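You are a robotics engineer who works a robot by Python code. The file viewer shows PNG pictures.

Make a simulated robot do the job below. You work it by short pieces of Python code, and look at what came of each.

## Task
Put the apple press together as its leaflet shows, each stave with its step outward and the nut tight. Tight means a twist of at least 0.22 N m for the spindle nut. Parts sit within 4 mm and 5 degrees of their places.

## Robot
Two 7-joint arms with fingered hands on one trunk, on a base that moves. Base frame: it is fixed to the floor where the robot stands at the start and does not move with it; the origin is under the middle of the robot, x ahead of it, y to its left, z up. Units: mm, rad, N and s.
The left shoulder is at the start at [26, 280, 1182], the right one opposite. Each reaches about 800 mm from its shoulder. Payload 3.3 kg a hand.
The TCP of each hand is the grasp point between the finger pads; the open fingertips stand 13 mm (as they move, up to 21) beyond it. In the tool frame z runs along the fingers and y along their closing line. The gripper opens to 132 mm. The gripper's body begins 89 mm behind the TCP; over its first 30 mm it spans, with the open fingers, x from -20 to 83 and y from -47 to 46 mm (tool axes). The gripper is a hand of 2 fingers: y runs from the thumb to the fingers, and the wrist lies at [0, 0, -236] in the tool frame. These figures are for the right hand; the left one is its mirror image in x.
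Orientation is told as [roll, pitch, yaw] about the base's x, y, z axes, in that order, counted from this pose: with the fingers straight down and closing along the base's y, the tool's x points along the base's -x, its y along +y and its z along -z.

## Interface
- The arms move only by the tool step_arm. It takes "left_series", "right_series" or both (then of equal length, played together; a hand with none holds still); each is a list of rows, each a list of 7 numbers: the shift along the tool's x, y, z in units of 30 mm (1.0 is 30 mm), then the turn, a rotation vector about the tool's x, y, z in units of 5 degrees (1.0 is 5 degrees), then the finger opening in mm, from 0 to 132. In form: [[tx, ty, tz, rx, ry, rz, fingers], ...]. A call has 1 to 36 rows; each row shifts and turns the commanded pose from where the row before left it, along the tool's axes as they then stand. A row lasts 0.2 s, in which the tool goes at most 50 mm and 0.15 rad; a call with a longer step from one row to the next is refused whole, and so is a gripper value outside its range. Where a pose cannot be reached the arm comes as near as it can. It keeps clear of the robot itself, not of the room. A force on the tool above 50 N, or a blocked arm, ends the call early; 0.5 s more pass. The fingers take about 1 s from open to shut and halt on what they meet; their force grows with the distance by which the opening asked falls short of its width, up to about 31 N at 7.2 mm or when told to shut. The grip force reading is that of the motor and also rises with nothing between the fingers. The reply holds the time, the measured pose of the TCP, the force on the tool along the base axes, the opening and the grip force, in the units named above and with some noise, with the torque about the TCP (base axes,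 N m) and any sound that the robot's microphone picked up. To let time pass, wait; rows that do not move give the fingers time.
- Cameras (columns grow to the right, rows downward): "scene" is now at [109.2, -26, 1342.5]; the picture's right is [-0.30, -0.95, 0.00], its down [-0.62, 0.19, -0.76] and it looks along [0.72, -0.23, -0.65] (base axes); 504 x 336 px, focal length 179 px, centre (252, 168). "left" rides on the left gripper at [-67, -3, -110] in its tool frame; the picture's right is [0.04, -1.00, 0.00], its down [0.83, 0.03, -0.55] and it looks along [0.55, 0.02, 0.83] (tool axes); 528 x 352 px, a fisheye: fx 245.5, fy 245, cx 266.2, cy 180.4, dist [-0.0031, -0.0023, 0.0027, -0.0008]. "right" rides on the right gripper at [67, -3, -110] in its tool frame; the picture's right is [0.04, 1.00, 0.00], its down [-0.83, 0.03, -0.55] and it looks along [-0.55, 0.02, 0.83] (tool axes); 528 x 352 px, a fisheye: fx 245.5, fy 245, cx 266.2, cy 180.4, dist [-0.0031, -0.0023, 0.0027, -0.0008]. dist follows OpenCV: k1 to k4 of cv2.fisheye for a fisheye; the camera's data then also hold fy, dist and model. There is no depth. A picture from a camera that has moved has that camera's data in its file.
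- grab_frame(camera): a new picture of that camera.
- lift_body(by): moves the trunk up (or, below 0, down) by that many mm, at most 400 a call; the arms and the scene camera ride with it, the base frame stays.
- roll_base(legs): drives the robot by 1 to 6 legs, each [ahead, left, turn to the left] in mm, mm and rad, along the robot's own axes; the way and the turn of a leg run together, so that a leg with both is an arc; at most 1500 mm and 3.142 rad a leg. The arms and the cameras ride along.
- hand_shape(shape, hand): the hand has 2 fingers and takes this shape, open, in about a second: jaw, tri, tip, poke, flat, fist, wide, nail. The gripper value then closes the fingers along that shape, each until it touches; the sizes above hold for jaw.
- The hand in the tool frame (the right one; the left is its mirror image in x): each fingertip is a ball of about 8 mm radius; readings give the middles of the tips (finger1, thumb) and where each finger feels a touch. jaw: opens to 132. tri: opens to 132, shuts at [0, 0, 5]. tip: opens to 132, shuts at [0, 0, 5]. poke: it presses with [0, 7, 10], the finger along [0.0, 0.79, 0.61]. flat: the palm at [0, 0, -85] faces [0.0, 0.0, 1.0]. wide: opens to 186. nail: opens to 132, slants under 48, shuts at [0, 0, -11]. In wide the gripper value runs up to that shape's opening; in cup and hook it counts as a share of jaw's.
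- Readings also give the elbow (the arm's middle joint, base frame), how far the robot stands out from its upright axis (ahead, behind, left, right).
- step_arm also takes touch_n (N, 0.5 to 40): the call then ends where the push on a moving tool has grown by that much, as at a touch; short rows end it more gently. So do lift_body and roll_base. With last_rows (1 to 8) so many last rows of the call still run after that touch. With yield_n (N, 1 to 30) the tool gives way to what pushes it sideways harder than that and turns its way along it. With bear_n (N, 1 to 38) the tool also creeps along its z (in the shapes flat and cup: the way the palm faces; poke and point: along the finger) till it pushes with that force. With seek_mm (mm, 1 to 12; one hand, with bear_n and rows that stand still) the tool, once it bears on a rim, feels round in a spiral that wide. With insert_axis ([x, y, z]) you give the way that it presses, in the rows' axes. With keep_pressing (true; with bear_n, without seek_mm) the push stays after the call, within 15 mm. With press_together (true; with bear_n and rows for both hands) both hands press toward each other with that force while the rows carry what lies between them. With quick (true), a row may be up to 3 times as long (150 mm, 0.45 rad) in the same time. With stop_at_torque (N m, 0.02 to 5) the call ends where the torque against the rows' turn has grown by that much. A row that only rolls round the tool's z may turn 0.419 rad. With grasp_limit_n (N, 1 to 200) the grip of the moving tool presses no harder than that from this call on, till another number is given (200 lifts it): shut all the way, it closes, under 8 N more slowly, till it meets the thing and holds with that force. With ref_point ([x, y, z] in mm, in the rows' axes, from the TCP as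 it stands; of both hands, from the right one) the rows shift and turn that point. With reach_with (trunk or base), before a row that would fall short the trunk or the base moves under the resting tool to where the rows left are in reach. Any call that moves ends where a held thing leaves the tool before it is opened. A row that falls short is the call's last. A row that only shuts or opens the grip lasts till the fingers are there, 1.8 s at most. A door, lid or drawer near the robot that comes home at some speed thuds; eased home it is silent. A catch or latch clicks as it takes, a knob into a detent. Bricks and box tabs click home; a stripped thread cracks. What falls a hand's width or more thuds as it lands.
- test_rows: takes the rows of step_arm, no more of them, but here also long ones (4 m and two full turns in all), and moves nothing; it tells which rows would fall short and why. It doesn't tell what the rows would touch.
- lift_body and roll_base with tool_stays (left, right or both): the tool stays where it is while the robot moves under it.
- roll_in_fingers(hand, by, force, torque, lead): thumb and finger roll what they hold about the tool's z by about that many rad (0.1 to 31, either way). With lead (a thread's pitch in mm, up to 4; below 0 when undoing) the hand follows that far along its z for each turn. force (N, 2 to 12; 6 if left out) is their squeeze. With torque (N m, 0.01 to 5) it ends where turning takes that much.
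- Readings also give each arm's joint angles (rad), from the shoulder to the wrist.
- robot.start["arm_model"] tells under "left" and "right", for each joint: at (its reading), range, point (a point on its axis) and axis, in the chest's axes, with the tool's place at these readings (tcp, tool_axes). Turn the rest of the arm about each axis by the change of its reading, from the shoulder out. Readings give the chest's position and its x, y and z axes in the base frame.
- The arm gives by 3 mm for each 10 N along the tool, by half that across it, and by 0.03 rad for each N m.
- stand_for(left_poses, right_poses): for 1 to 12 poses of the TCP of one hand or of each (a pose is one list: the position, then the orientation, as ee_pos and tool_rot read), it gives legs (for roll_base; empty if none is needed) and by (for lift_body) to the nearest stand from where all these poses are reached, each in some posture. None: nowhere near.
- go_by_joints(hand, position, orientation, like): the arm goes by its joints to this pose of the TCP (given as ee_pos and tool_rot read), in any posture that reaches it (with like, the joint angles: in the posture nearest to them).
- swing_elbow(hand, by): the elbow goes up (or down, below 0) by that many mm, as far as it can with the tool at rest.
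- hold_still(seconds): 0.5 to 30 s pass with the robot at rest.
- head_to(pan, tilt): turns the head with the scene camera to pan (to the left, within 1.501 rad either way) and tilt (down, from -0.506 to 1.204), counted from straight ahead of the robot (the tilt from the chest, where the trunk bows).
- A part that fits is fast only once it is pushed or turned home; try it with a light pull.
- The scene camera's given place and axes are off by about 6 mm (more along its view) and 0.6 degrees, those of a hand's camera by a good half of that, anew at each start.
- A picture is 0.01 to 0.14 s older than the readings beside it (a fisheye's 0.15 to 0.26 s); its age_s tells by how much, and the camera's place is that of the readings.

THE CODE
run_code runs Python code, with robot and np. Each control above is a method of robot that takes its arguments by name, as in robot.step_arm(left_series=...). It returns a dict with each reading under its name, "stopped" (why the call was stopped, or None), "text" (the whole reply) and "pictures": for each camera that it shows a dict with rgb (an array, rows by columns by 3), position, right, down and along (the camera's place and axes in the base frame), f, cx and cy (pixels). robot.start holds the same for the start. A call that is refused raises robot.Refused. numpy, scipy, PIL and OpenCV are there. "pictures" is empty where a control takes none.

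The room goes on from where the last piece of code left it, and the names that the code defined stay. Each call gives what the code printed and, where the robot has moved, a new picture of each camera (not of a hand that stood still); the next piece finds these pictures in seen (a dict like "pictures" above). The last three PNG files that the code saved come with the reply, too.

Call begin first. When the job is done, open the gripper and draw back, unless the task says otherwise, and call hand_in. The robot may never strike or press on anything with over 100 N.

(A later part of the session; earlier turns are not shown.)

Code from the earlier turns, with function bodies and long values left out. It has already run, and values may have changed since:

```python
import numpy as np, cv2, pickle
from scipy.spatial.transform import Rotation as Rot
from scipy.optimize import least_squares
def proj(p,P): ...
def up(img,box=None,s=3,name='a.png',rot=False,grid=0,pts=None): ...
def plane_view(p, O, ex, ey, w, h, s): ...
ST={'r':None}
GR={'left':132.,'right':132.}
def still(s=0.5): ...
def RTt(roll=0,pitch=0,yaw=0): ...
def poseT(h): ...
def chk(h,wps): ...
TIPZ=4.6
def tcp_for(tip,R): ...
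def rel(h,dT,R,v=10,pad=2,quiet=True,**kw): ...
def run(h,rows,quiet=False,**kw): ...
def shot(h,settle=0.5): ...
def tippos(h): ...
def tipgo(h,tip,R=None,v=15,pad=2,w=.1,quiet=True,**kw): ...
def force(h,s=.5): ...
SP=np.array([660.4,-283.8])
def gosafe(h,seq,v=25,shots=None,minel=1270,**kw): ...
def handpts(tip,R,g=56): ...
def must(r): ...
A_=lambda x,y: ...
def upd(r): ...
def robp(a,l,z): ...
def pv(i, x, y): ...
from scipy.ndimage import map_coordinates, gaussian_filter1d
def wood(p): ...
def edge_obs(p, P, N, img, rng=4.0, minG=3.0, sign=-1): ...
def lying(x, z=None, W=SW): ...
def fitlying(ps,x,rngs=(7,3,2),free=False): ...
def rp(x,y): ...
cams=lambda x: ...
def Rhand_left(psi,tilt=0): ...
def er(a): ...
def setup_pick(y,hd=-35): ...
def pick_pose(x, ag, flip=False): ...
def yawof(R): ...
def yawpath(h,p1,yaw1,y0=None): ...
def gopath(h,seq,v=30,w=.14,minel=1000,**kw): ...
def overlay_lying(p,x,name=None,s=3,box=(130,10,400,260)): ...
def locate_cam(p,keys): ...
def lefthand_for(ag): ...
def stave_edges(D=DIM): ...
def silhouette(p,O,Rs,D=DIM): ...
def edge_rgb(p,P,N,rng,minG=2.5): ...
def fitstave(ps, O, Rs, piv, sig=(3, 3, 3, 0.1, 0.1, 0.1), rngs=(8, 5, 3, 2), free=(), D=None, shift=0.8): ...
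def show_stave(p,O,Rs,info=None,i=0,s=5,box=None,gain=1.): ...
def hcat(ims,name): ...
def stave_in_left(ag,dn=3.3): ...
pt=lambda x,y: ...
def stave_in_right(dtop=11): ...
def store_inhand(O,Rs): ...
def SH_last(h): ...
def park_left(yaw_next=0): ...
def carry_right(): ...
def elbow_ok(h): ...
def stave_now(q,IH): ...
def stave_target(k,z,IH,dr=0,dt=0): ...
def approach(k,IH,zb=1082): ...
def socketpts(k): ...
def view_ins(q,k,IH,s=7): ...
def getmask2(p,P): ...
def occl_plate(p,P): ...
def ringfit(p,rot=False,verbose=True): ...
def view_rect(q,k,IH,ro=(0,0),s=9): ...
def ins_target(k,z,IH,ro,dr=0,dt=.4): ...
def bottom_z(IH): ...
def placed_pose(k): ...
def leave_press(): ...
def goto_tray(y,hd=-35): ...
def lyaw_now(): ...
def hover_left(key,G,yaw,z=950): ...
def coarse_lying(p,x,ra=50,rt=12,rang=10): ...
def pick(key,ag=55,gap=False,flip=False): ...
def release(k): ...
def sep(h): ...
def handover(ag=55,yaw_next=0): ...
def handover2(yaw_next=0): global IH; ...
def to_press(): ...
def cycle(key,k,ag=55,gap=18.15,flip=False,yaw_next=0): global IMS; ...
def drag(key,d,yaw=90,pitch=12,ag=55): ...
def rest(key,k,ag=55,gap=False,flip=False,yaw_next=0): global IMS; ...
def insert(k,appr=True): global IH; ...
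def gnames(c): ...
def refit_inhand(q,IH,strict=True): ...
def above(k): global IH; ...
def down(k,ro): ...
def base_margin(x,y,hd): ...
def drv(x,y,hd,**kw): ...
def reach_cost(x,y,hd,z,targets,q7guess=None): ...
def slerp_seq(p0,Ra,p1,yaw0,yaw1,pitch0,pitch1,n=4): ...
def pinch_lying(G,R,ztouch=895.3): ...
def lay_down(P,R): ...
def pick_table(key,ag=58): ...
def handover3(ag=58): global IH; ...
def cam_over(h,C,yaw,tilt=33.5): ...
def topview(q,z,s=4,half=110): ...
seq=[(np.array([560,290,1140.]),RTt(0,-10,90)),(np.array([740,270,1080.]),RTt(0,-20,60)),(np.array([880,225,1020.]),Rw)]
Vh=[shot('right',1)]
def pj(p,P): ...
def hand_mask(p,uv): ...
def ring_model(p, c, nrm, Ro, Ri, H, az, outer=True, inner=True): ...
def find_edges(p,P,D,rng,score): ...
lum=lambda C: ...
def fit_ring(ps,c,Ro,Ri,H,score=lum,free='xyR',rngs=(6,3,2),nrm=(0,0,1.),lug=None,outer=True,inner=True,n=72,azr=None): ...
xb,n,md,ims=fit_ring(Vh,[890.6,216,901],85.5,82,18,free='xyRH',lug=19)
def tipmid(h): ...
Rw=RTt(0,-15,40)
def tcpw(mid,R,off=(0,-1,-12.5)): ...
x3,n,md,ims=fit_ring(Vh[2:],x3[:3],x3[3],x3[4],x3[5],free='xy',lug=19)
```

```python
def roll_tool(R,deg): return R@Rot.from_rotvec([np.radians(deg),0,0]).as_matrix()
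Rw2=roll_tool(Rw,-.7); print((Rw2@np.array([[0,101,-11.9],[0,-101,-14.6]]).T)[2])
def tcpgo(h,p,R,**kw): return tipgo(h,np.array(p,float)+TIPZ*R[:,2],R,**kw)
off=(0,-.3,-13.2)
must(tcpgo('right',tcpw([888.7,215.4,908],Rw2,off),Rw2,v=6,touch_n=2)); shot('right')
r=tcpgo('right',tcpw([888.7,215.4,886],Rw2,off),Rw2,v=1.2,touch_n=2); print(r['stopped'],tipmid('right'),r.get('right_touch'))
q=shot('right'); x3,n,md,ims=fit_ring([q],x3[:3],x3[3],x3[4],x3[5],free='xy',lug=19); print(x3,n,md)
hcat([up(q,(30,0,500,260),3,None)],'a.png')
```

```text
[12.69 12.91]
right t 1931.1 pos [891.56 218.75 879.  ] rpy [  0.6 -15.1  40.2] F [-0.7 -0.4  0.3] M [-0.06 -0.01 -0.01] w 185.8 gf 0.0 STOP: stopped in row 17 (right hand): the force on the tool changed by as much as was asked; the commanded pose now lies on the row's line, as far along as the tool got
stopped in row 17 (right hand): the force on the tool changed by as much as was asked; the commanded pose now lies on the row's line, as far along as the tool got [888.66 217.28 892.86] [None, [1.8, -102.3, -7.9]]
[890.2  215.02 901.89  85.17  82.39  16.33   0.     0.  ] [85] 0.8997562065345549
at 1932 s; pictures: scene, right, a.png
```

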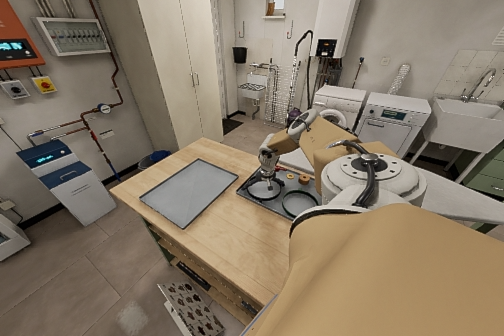

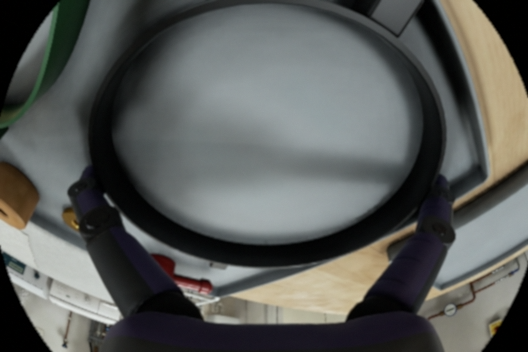

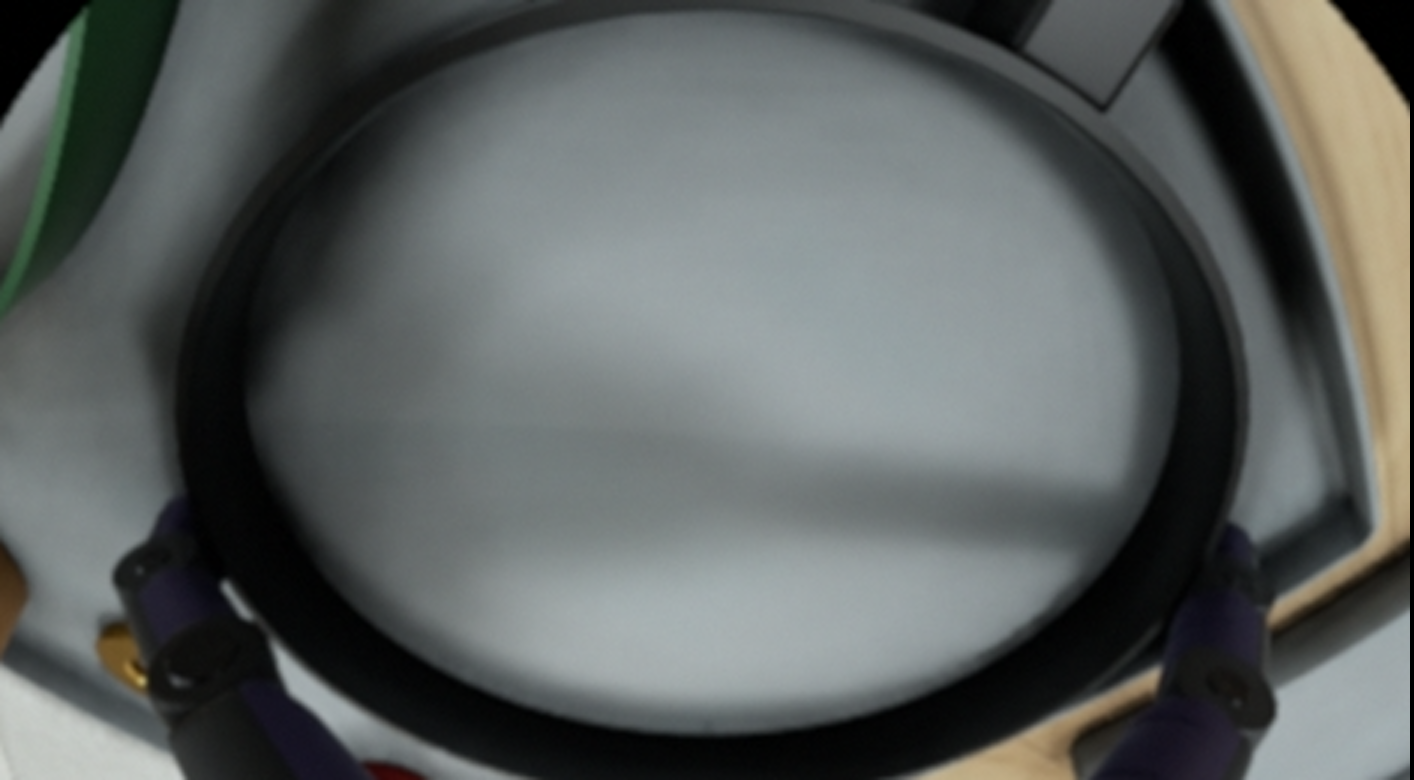

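```python
_,Rc=poseT('right')
must(rel('right',[0,-.8,3.5],Rc,v=1.5)); must(run('right',[[0,0,0,0,0,0,178.]]*3,quiet=True,grasp_limit_n=8)); print(tipmid('right'),ST['r'].get('right_touch'),force('right'))
must(rel('right',[0,0,2.5],Rc,v=1.5))
for g in (173,168,163):
    r=must(run('right',[[0,0,0,0,0,0,float(g)]]*3,quiet=True)); print(g,r['right_width'],r['right_gripper_force'],r['right_fingertips'],r.get('right_touch'),tipmid('right'))
F0=force('right'); print(F0)
r=must(run('right',[[0,0,0,0,0,0,158.]]*3,quiet=True,grasp_limit_n=16)); print(r['right_width'],r['right_gripper_force'],r['right_fingertips'],r.get('right_touch'))
r=rel('right',[0,0,10],Rc,v=1.5); print(r['stopped'],force('right'),r['right_width'],r.get('right_touch'),r['right_moment'])
q=shot('right'); hcat([up(q,(30,0,500,290),3,None)],'a.png')
```

```text
[888.57 217.47 892.15] [[1.8, 83.5, -22.3], [1.4, -90.5, -17.2]] [-0.63 -0.12  1.07]
173 176.3 7.9 [[-0.3, 93.9, -6.6], [-0.5, -94.2, -10.6]] [[0.4, 82.8, -19.0], [1.7, -85.5, -21.5]] [889.63 216.77 892.56]
168 176.3 7.8 [[-0.3, 93.9, -6.6], [-0.5, -94.2, -10.6]] [[0.1, 83.1, -19.6], [1.1, -86.1, -21.1]] [889.63 216.77 892.56]
163 176.3 8.2 [[-0.3, 93.9, -6.6], [-0.5, -94.2, -10.6]] [[-0.7, 83.0, -18.6], [0.9, -85.5, -21.6]] [889.63 216.77 892.56]
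[ 1.02 -1.37  2.48]
175.3 16.0 [[0.4, 93.0, -6.6], [0.3, -94.2, -8.5]] [[0.3, 83.7, -17.4], [0.1, -85.9, -20.2]]
None [ 0.11  0.11 -1.91] 169.0 [[-0.7, 85.0, -9.4], [-0.1, -83.8, -19.0]] [0.05, 0.0, -0.01]
at 1943 s; pictures: scene, right, a.png
```

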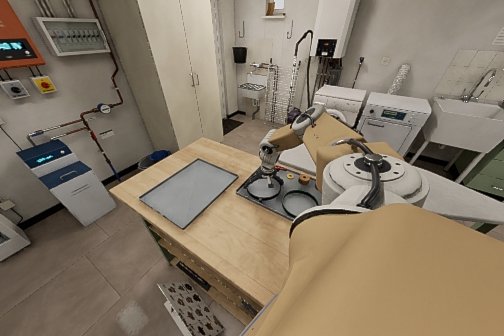

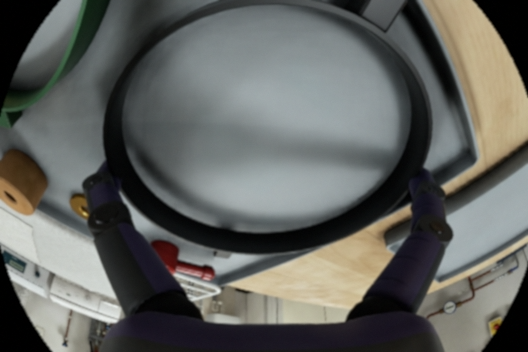

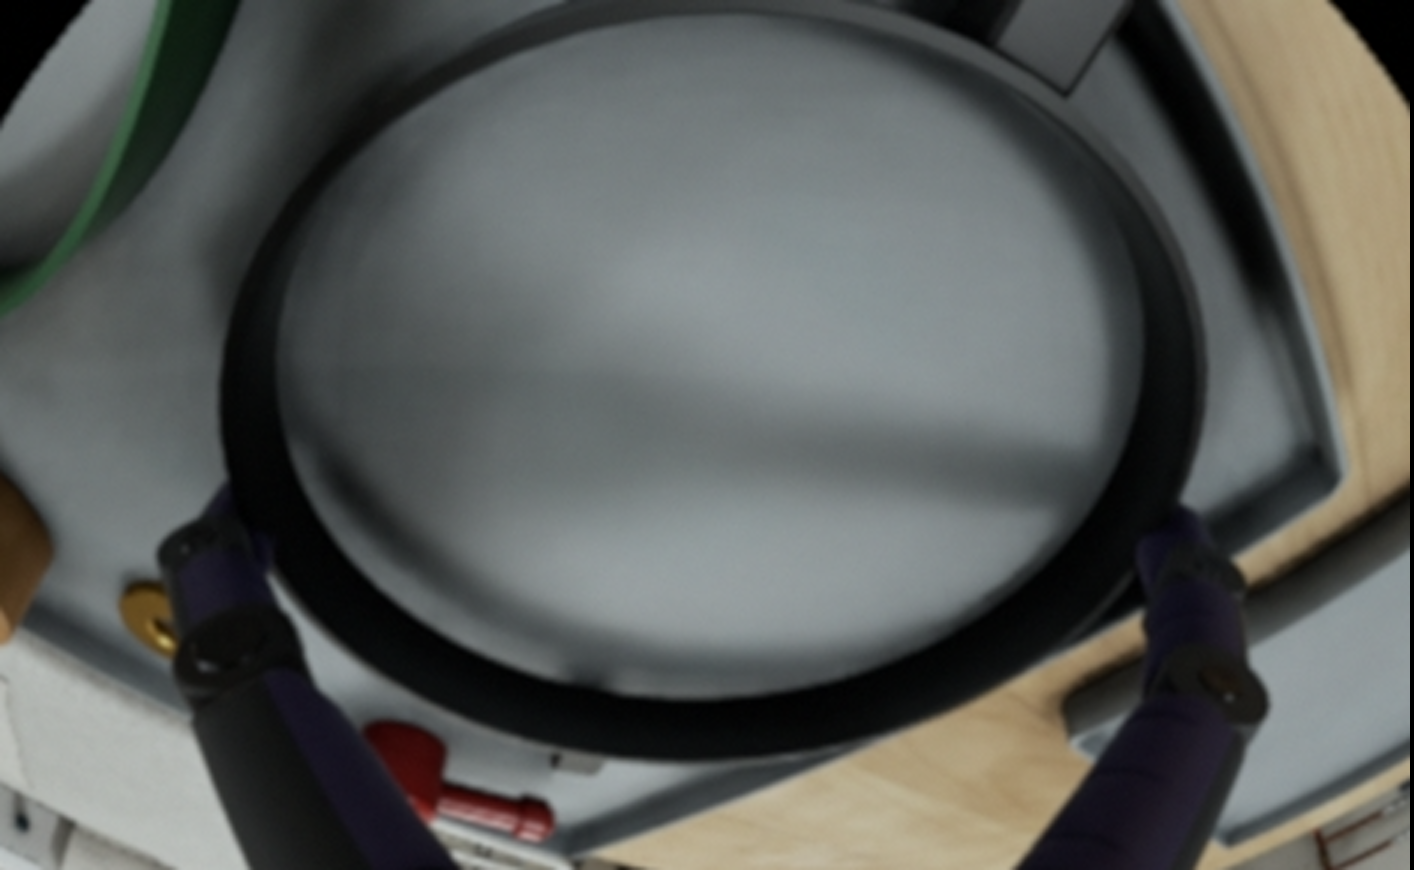

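```python
for i in range(3):
    r=still(1.5); r=ST['r']; print(r['right_width'],r['right_gripper_force'],r['right_fingertips'],r.get('right_touch'),force('right'))
q=shot('right'); x4,n,md,ims=fit_ring([q],[889,216,907],85.17,82.4,16.3,free='xyzt',lug=19,rngs=(10,6,3,2)); print(x4,n,md,tipmid('right')); hcat(ims,'a.png')
```

```text
166.7 15.9 [[-0.3, 91.3, -6.4], [-0.7, -93.5, -8.1]] [[-0.5, 84.4, -9.1], [-0.3, -85.0, -18.7]] [-0.5  -0.18 -1.24]
166.7 16.6 [[-0.3, 91.3, -6.4], [0.1, -92.1, -7.8]] [[-0.3, 86.0, -8.6], [0.1, -84.7, -19.3]] [-0.06  0.11 -1.24]
166.7 16.2 [[-0.3, 91.3, -6.4], [0.1, -92.1, -7.8]] [[0.4, 84.8, -8.7], [0.4, -85.4, -19.4]] [-0.65  0.24 -1.17]
code157:29: RuntimeWarning: invalid value encountered in sqrt
  mod=lambda p,x:ring_model(p,x[:3],np.r_[x[6:8],np.sqrt(1-x[6]**2-x[7]**2)],x[3],x[4],x[5],az,outer,inner)
[889.98 216.96 905.08  85.17  82.4   16.3   -0.02   0.03] [97] 0.6226049346403926 [890.36 216.76 900.74]
at 1949 s; pictures: scene, a.png
```

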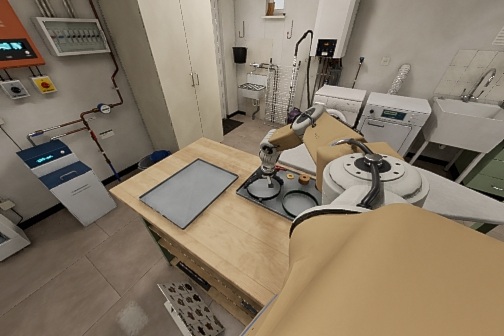

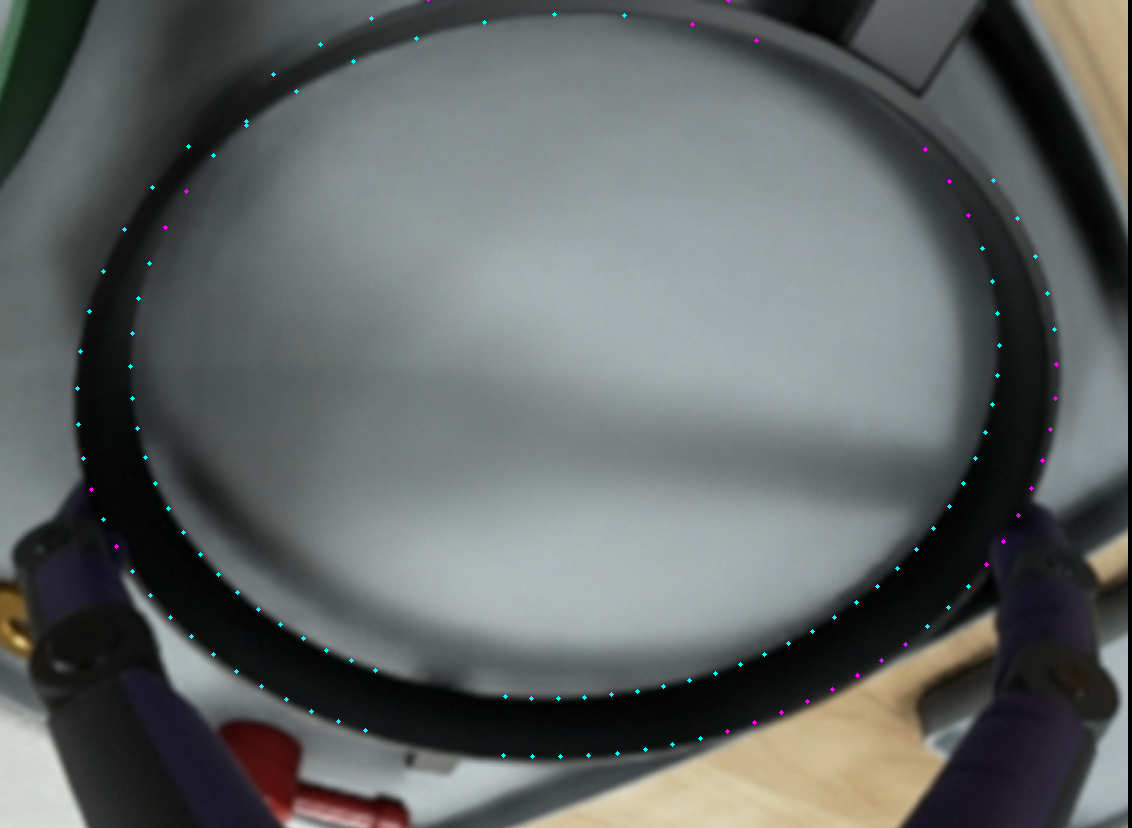

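```python
_,Rc=poseT('right')
r=rel('right',[0,0,-8],Rc,v=1,touch_n=3); print(r['stopped'],tipmid('right'),force('right'))
for g in (172,178,186): must(run('right',[[0,0,0,0,0,0,float(g)]]*2,quiet=True))
must(rel('right',[0,0,70],Rc,v=8))
r=upd(robot.hand_shape(shape='jaw',hand='right')); GR['right']=132.
must(run('right',[[0,0,0,0,0,0,26.]]*5,quiet=True))
Vh=[shot('right',1)]
xb,n,md,ims=fit_ring(Vh,[889,216,901.9],85.17,82.4,16.3,free='xy',lug=19); print(xb,n,md)
azp=230.; Pw=np.r_[xb[:2],0]+er(azp)*83.8; Rp=RTt(0,0,azp-90); print(Pw,Rp[:,1])
seq=[(np.array([860,185,975.]),RTt(0,-8,90)),(tcp_for(Pw+[0,0,935],Rp),Rp)]
print(chk('right',seq+[(Pw+[0,0,895],Rp)]))
gosafe('right',seq,v=15); q=shot('right',1); xb2,n,md,ims=fit_ring([q],xb[:3],85.17,82.4,16.3,free='xy',lug=19); print(xb2,n,md); hcat(ims,'a.png')
```

```text
right t 1950.5 pos [891.27 218.27 893.1 ] rpy [  1.6 -14.8  39.7] F [ 1.7 -0.1  1.8] M [ 0.28  0.24 -0.06] w 166.6 gf 15.8 STOP: stopped in row 4 (right hand): the force on the tool changed by as much as was asked; the commanded pose now lies on the row's line, as far along as the tool got
stopped in row 4 (right hand): the force on the tool changed by as much as was asked; the commanded pose now lies on the row's line, as far along as the tool got [890.86 216.55 900.41] [ 1.22 -0.67  1.31]
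[890.09 216.76 901.9   85.17  82.4   16.3   -0.    -0.  ] [83] 0.34760031936428765
[836.22 152.57   0.  ] [-0.64 -0.77  0.  ]
every row is in reach
right t 1963.5 pos [858.92 184.18 975.5 ] rpy [-0.2 -7.7 90.1] F [ 0.5 -0.4 -0.1] M [ 0.01 -0.01 -0.01] w 25.5 gf 0.0 STOP: None
   q [ 1.71  1.39 -2.12  1.24 -1.04  0.17 -0.11] elbow [ 781.  -37. 1352.] chest z 1355.1
right t 1965.6 pos [835.62 153.47 941.4 ] rpy [ -0.1   0.2 139.6] F [-0.1  0.4 -0.6] M [0.02 0.   0.02] w 25.5 gf 0.0 STOP: None
   q [ 1.66  1.34 -2.2   1.3  -1.05  0.15 -0.87] elbow [ 781.  -22. 1341.] chest z 1349.7
[888.77 216.75 901.9   85.17  82.4   16.3    0.     0.  ] [83] 0.5191113303090019
at 1967 s; pictures: scene, right, a.png
```

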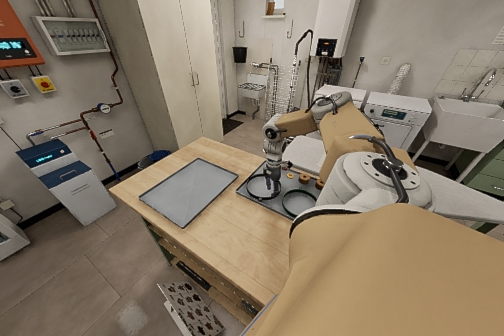

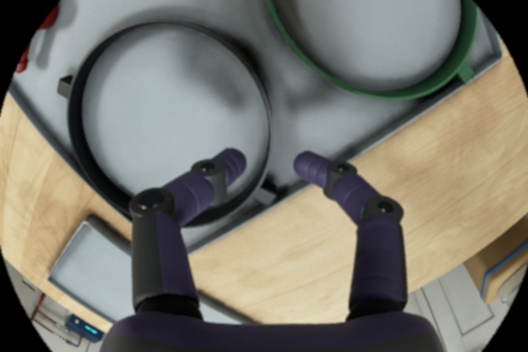

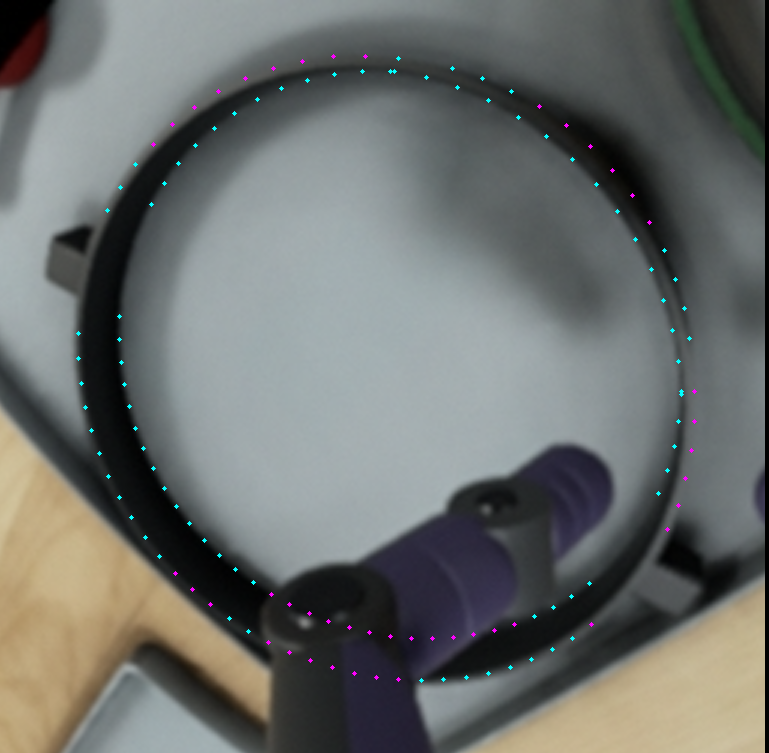

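```python
Pw=np.r_[xb2[:2],0]+er(azp)*83.5
must(tipgo('right',Pw+[0,0,908],Rp,v=6,touch_n=2)); shot('right')
r=tipgo('right',Pw+[0,0,888],Rp,v=1,touch_n=2); print(r['stopped'],tippos('right')[0]); assert r['stopped']
I1=up(shot('right'),(180,80,360,240),4,None)
for g in (16,8): must(run('right',[[0,0,0,0,0,0,float(g)]]*2,quiet=True,grasp_limit_n=200))
r=must(run('right',[[0,0,0,0,0,0,0.]]*4,quiet=True)); print(r['right_width'],r['right_gripper_force'],r['right_fingertips'],r.get('right_touch'),force('right'))
tp0,_=tippos('right')
Rp10=roll_tool(Rp,10); print(Rp10[:,2])
hcat([I1,up(shot('right'),(180,80,360,240),4,None)],'a.png')
```

```text
right t 1972.5 pos [834.55 152.8  897.7 ] rpy [  0.1   0.2 140.3] F [0.2 0.7 0.7] M [ 0.02  0.   -0.02] w 25.8 gf 0.1 STOP: stopped in row 16 (right hand): the force on the tool changed by as much as was asked; the commanded pose now lies on the row's line, as far along as the tool got
stopped in row 16 (right hand): the force on the tool changed by as much as was asked; the commanded pose now lies on the row's line, as far along as the tool got [834.56 152.78 893.1 ]
right t 1974.0 pos [835.45 154.56 899.5 ] rpy [  0.1   0.2 140.3] F [-1.2  0.9  2.2] M [ 0.01  0.02 -0.02] w 15.2 gf 0.0 STOP: stopped in row 2 (right hand): the held thing left the tool; the commanded pose is now the measured one
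Traceback (most recent call last):
  File "code163", line 5, in <module>
    for g in (16,8): must(run('right',[[0,0,0,0,0,0,float(g)]]*2,quiet=True,grasp_limit_n=200))
                     ~~~~^^^^^^^^^^^^^^^^^^^^^^^^^^^^^^^^^^^^^^^^^^^^^^^^^^^^^^^^^^^^^^^^^^^^^^
  File "code49", line 3, in must
    if r is not None and r['stopped']: raise Halt(r['stopped'])
                                       ^^^^^^^^^^^^^^^^^^^^^^^^
Halt: stopped in row 2 (right hand): the held thing left the tool; the commanded pose is now the measured one
at 1974 s; pictures: scene, right
```

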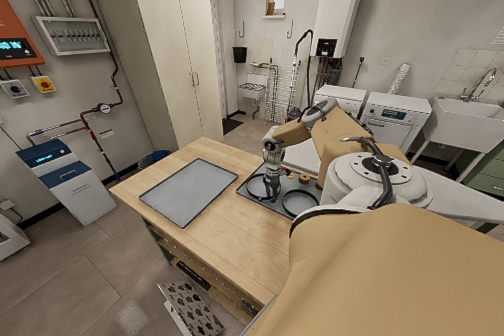

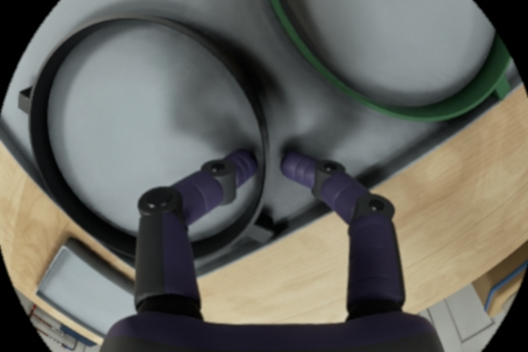

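```python
_,Rc=poseT('right')
must(rel('right',-er(azp)*2+[0,0,.8],Rc,v=1.5))
r=run('right',[[0,0,0,0,0,0,8.]]*2,quiet=True); r=run('right',[[0,0,0,0,0,0,0.]]*4,quiet=True); print(r['stopped'],r['right_width'],r['right_gripper_force'],r['right_fingertips'],r.get('right_touch'),force('right'),tippos('right')[0])
print(roll_tool(Rc,10)[:,2])
hcat([up(shot('right'),(180,80,360,240),4,None)],'a.png')
```

```text
None 0.0 30.7 [[-0.5, 5.4, 3.8], [0.0, -6.4, 2.9]] [[-0.5, 1.0, 3.6], [1.2, -0.7, 3.3]] [-0.08  0.33 -0.21] [836.55 154.95 894.49]
[ 0.11  0.13 -0.98]
at 1978 s; pictures: scene, right, a.png
```

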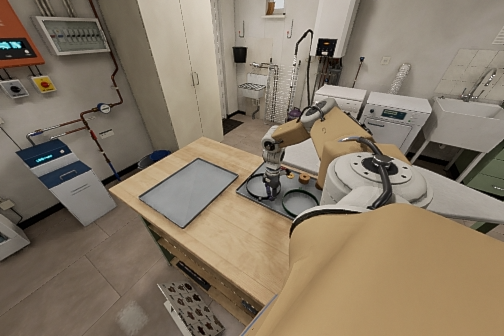

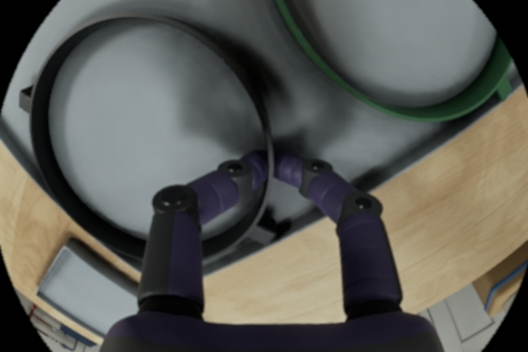

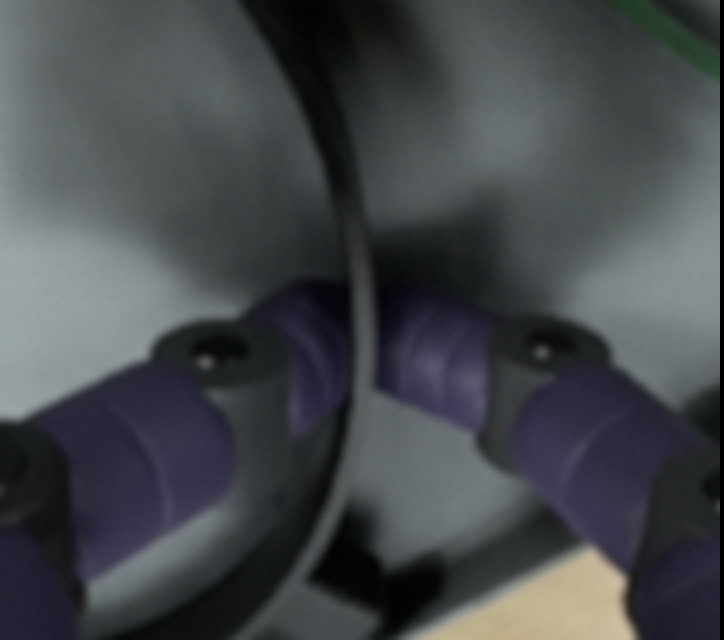

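```python
tp0,Rc=tippos('right'); ims=[]
def hoop_guess(h,tilt,az,Rm=83.5,dz=6.):
    tp,_=tippos(h); e=er(az); tl=np.radians(tilt); nrm=np.array([0,0,1.])*np.cos(tl)-e*np.sin(tl); u=-e*np.cos(tl)-np.array([0,0,1.])*np.sin(tl)
    return tp+u*Rm+nrm*dz,nrm
for dz,rl in((8,10),(18,18)):
    r=tipgo('right',tp0+[0,0,dz],roll_tool(Rc,rl),v=1.5,w=.03); still(1.); r=ST['r']
    print(r['right_width'],r['right_gripper_force'],r['right_fingertips'],r.get('right_touch'),r['right_contact_force'],r['right_moment'])
    q=shot('right'); c,nrm=hoop_guess('right',np.degrees(np.arcsin(dz/167)),azp)
    x4,n,md,im=fit_ring([q],c,84.8,82.5,16.3,free='xyzt',lug=19,rngs=(8,5,3,2),nrm=nrm); print(x4,n,md,'tilt',np.degrees(np.hypot(x4[6],x4[7]))); ims+=im
hcat(ims,'a.png')
```

```text
0.2 30.8 [[-0.6, 5.3, 4.1], [-0.4, -5.3, 4.1]] [[0.5, 0.7, 4.8], [-0.3, -2.1, 3.6]] [0.0, -0.7, -1.5] [-0.09, 0.09, 0.03]
[891.66 218.3  906.82  84.8   82.5   16.3    0.03   0.05] [89] 0.5451228759024505 tilt 3.532156417927176
0.2 31.5 [[-0.6, 5.3, 4.1], [-0.1, -6.6, 3.9]] [[-0.6, 1.7, 7.7], [0.2, -3.4, 2.1]] [0.3, 0.4, -2.5] [-0.15, 0.18, 0.01]
[894.37 217.12 914.97  84.8   82.5   16.3    0.02   0.06] [62] 0.3022738827981458 tilt 3.925649566815697
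at 1985 s; pictures: scene, right, a.png
```

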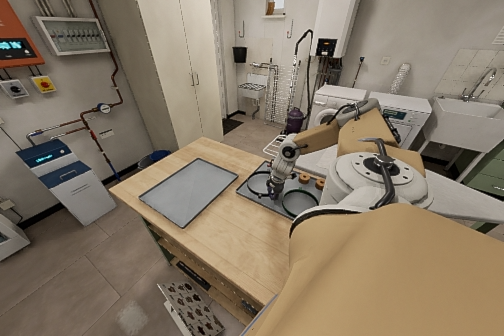

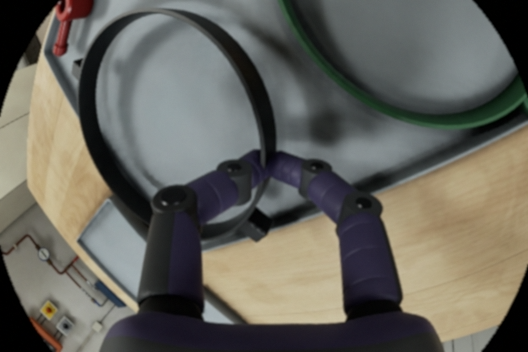

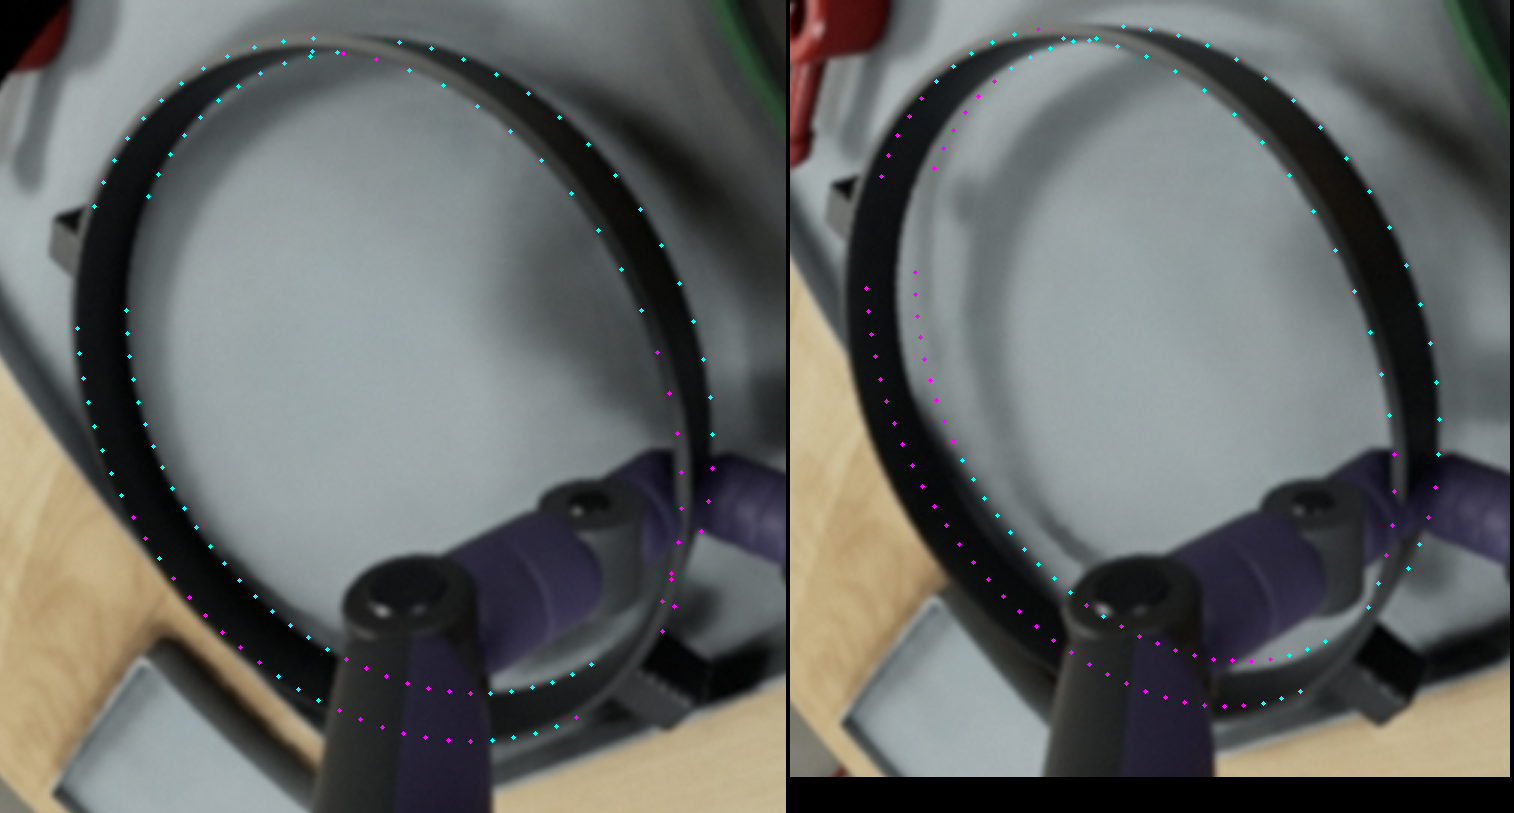

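```python
still(3.); r=ST['r']; print(r.get('right_touch'),r['right_moment'])
q=shot('right'); c,nrm=hoop_guess('right',0,azp)
x4,n,md,im=fit_ring([q],c,84.8,82.5,16.3,free='xyzt',lug=19,rngs=(8,5,3,2),nrm=nrm); print(x4,n,md,'tilt',np.degrees(np.hypot(x4[6],x4[7])))
tp1,R1=tippos('right'); print(tp1)
must(tipgo('right',tp1+[0,0,45],R1,v=5)); q=shot('right'); print(ST['r'].get('right_touch'))
x5,n,md,im=fit_ring([q],x4[:3]+[0,0,45],84.8,82.5,16.3,free='xyzt',lug=19,rngs=(5,3,2),nrm=np.r_[x4[6:8],1]); print(x5,n,md,'tilt',np.degrees(np.hypot(x5[6],x5[7])))
pv_=plane_view(q,np.r_[x5[0]+120,x5[1]+120,x5[2]],np.array([0,-1.,0]),np.array([-1.,0,0]),240,240,3)
hcat(im+[pv_],'a.png')
```

```text
[[-1.2, 2.4, 8.0], [0.2, -3.5, 2.6]] [-0.12, 0.16, -0.02]
[894.92 216.58 918.87  84.8   82.5   16.3    0.02   0.02] [95] 0.5907224391142918 tilt 1.66173044283754
[836.71 154.58 911.99]
[[-0.8, 2.3, 9.1], [-0.3, -3.3, 1.8]]
[895.25 215.95 962.98  84.8   82.5   16.3    0.05   0.02] [96] 0.8027057482531317 tilt 3.2480565063083655
at 1991 s; pictures: scene, right, a.png
```

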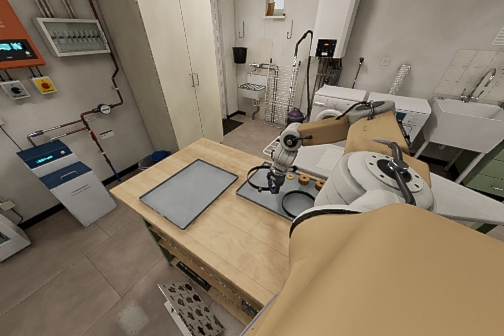

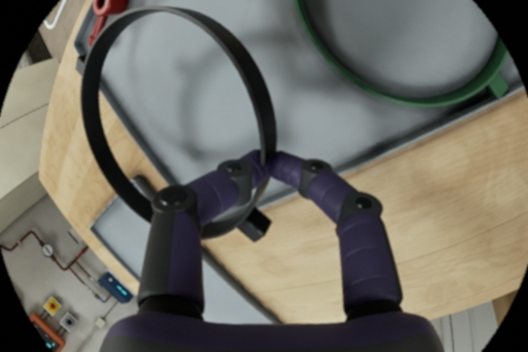

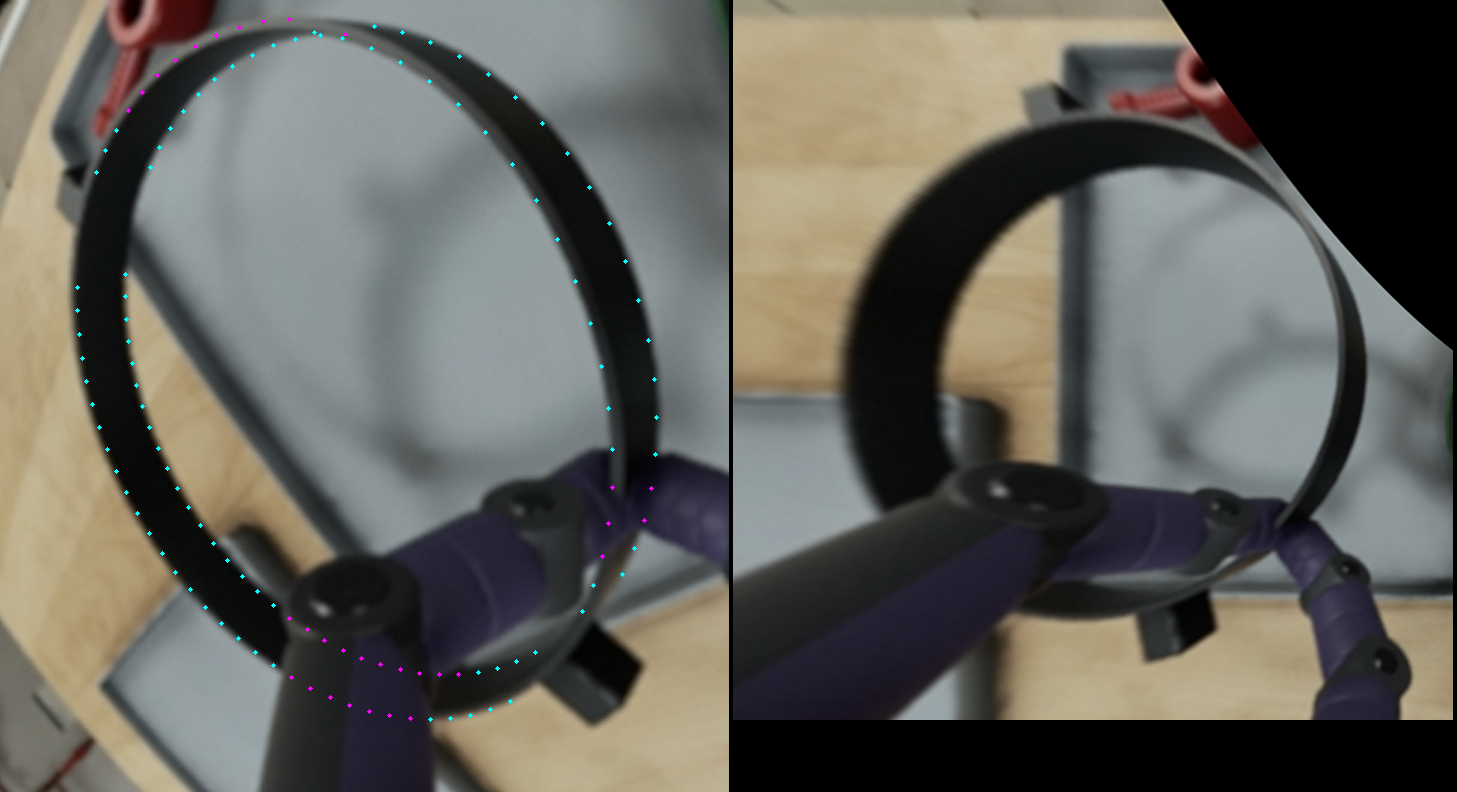

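```python
Rz=lambda d:Rot.from_euler('z',d,degrees=True).as_matrix()
tp2,R2_=tippos('right')
Ra=Rz(25)@R2_
gosafe('right',[(tcp_for(np.array([760,190,950.]),Ra),Ra)],v=12)
print(ST['r'].get('right_touch'))
drv(220,-330,90); print(ST['r'].get('right_touch'),tippos('right')[0])
Rb=Rz(92)@R2_; Pst=np.array([580,40,0.])+er(226.4+92)*84
seq=[(tcp_for(np.array([700,-10,935.]),Rz(60)@R2_),Rz(60)@R2_),(tcp_for(Pst+[0,0,925],Rb),Rb)]
print(chk('right',seq+[(tcp_for(Pst+[0,0,888],Rb),Rb)]))
H=np.vstack([handpts(Pst+[0,0,890],Rb,0)]); print('hand to press axis',np.linalg.norm(H[:,:2]-SP,axis=1).min(),'lowest',H[:,2].min())
```

```text
right t 1993.0 pos [759.56 188.5  953.4 ] rpy [-18.2  -0.1 165.4] F [ 0.6  0.8 -2.9] M [-0.17  0.09 -0.03] w 0.2 gf 31.0 STOP: None
   q [ 1.67  1.52 -2.18  1.86 -0.79 -0.29 -1.08] elbow [ 788.  -76. 1343.] chest z 1355.9
[[-1.2, 2.8, 9.1], [-1.1, -3.5, 1.4]]
base [ 220.2 -322.3   89.6] STOP None
[[0.4, 0.8, 8.5], [0.6, -3.2, 2.7]] [761.42  -7.34 949.83]
every row is in reach
hand to press axis 200.2930927278457 lowest 887.0895924372904
at 1995 s; pictures: scene, right, left
```

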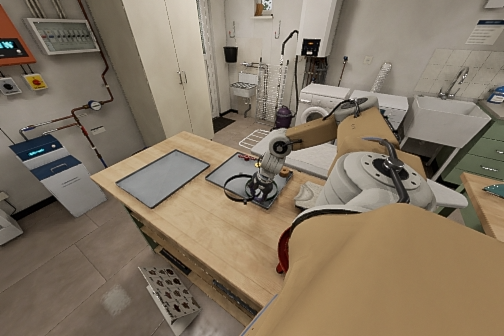

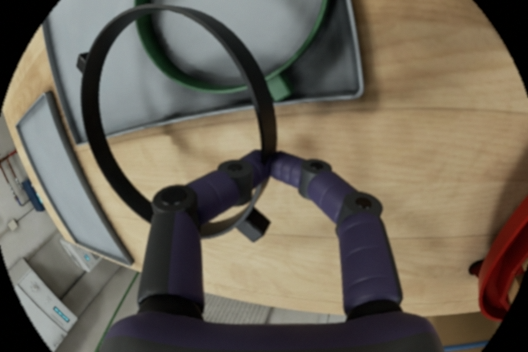

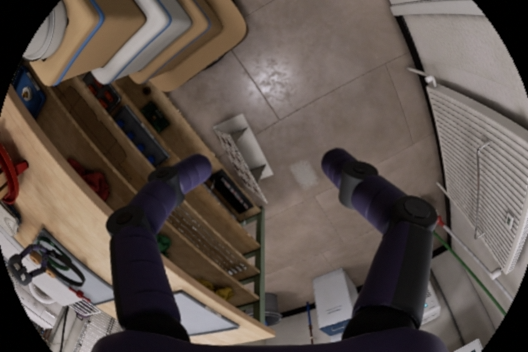

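```python
gosafe('right',seq,v=10)
must(tipgo('right',Pst+[0,0,902],Rb,v=4,touch_n=3)); print(force('right'))
Rb2=roll_tool(Rb,-10); must(tipgo('right',Pst+[0,0,895],Rb2,v=1.5,w=.03)); print(force('right'))
Rb3=roll_tool(Rb,-16); must(tipgo('right',Pst+[0,0,893],Rb3,v=1.5,w=.03)); print(force('right'))
r=tipgo('right',Pst+[0,0,885],Rb3,v=.8,touch_n=2.5); print(r['stopped'],tippos('right')[0],force('right')); assert r['stopped']
for g in(8,16,26): run('right',[[0,0,0,0,0,0,float(g)]]*2,quiet=True)
_,Rc=poseT('right'); must(rel('right',[0,0,70],Rc,v=8)); Vs=[shot('right',1)]
Rv=RTt(0,-5,190); gosafe('right',[(np.array([590,40,1000.]),Rv)],v=15); Vs.append(shot('right',1))
xs,n,md,ims=fit_ring(Vs,[580,40,897],84.8,82.5,16.3,free='xyzRH',lug=104,rngs=(10,6,3,2)); print(xs,n,md); hcat(ims,'a.png')
```

```text
right t 1997.0 pos [700.06 -11.18 939.6 ] rpy [ -18.4   -0.3 -159.7] F [-0.5  0.6 -2. ] M [-0.23 -0.07 -0.03] w 0.4 gf 31.3 STOP: None
   q [ 1.59  1.49 -2.18  1.88 -0.67 -0.16 -1.64] elbow [ 793. -262. 1342.] chest z 1356.4
right t 1998.9 pos [644.16 -18.03 930.9 ] rpy [ -18.2   -0.2 -127.9] F [-0.  -0.2 -2.5] M [-0.11 -0.19 -0.01] w 0.4 gf 31.1 STOP: None
   q [ 1.54  1.36 -2.17  1.86 -0.68 -0.03 -2.07] elbow [ 784. -225. 1339.] chest z 1356.4
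[-0.16 -0.11 -2.58]
[ 0.07 -0.09 -1.43]
[-0.11 -0.14 -1.48]
right t 2007.5 pos [642.54 -16.07 893.3 ] rpy [  -2.4   -0.2 -127.8] F [-0.5  0.8 -0.3] M [-0.03 -0.05 -0.04] w 0.2 gf 31.0 STOP: stopped in row 7 (right hand): the force on the tool changed by as much as was asked; the commanded pose now lies on the row's line, as far along as the tool got
stopped in row 7 (right hand): the force on the tool changed by as much as was asked; the commanded pose now lies on the row's line, as far along as the tool got [642.38 -15.96 888.7 ] [-0.44 -0.2  -0.53]
right t 2016.5 pos [587.81  38.06 999.9 ] rpy [   0.1   -4.7 -170.1] F [-0.7 -0.1 -0.1] M [0.   0.   0.03] w 26.1 gf 0.1 STOP: None
   q [ 1.68  0.95 -1.94  1.75 -1.23  0.07 -0.95] elbow [ 722. -117. 1366.] chest z 1353.5
[580.53  42.33 897.54  85.76  83.23  17.8    0.    -0.  ] [92, 97] 0.22822912516105862
at 2017 s; pictures: scene, right, a.png
```

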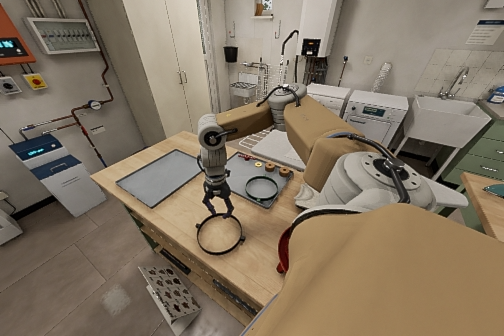

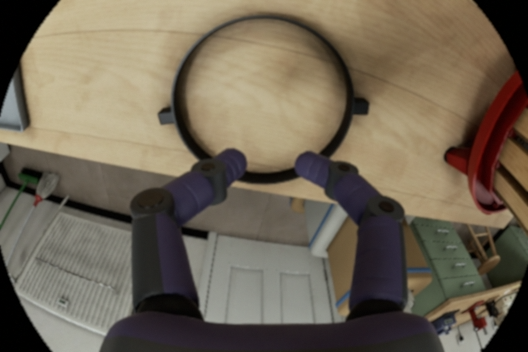

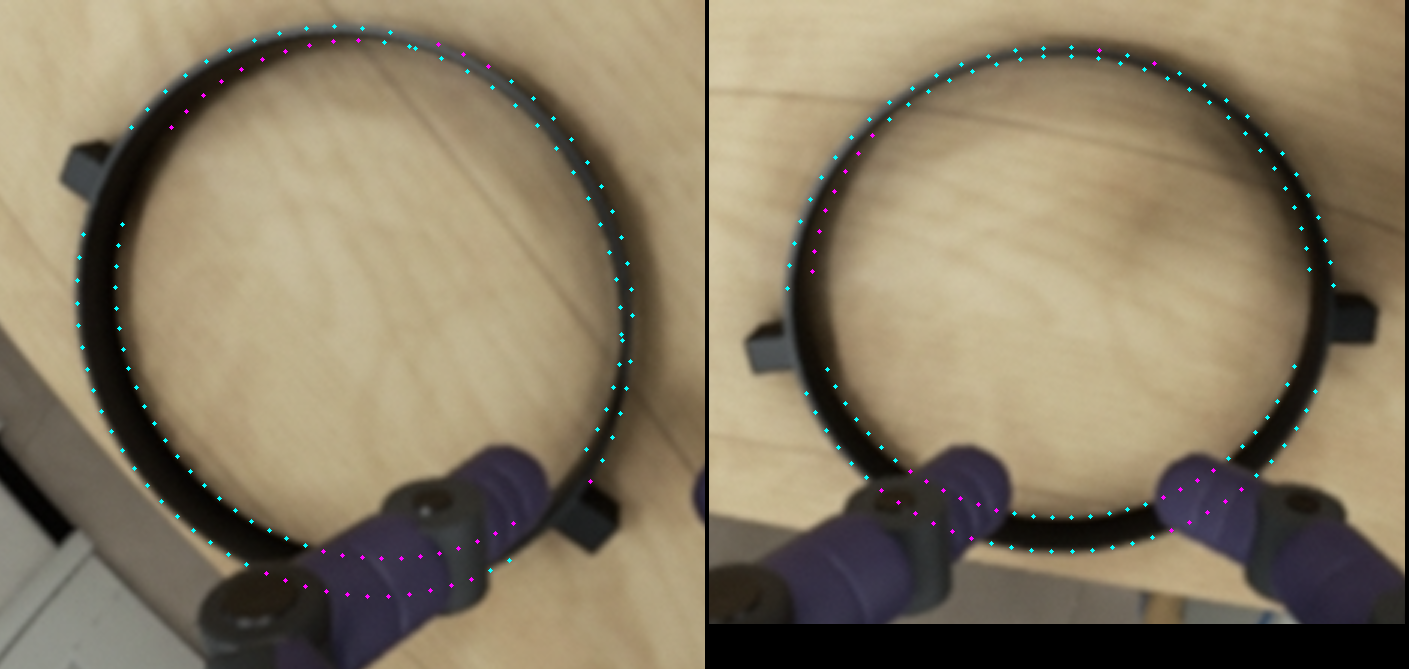

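```python
def pview(q,c,z,half=120,s=4): return plane_view(q,np.r_[c[0]+half,c[1]+half,z],np.array([0,-1.,0]),np.array([-1.,0,0]),2*half,2*half,s).copy()
def mark(im,c,P,half=120,s=4,col=(0,255,255)):
    for p_ in np.atleast_2d(P): cv2.circle(im,(int((c[1]+half-p_[1])*s),int((c[0]+half-p_[0])*s)),2,col,-1)
    return im
def lugpts(c,az,z,r0=85.7,r1=101.5,w=6):
    out=[]
    for a0 in (az,az+180):
        e=er(a0); t=er(a0+90); out+=[np.r_[c[:2],z]+e*r_0+t*w_ for r_0 in np.linspace(r0,r1,4) for w_ in(-w,w)]
    return np.array(out)
hcat([mark(pview(Vs[1],xs,xs[2]),xs,lugpts(xs,104.6,xs[2]))],'a.png')
gosafe('right',[(np.array([560,20,1100.]),RTt(0,0,160)),(robp(380,-160,1150),RTt(0,0,170))],v=25)
print(poseT('left')[0],lyaw_now())
```

```text
right t 2018.9 pos [ 559.81   20.09 1100.3 ] rpy [ -0.2   0.1 160. ] F [ 0.2 -0.9  0. ] M [-0.03  0.01 -0.01] w 26.1 gf 0.2 STOP: None
   q [ 2.09  0.85 -2.11  2.03 -1.3   0.23 -0.1 ] elbow [ 708. -120. 1453.] chest z 1358.4
right t 2021.5 pos [ 383.57   58.61 1150.1 ] rpy [ -0.3   0.  169.7] F [-1.1  1.2 -0.6] M [-0.01  0.02 -0.01] w 26.1 gf 0.1 STOP: None
   q [ 2.11  0.28 -1.97  1.76 -1.24  0.45  0.06] elbow [ 558.  -56. 1496.] chest z 1359.7
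[ -17.84   27.93 1150.9 ] 239.33508834544864
at 2021 s; pictures: scene, right, a.png
```

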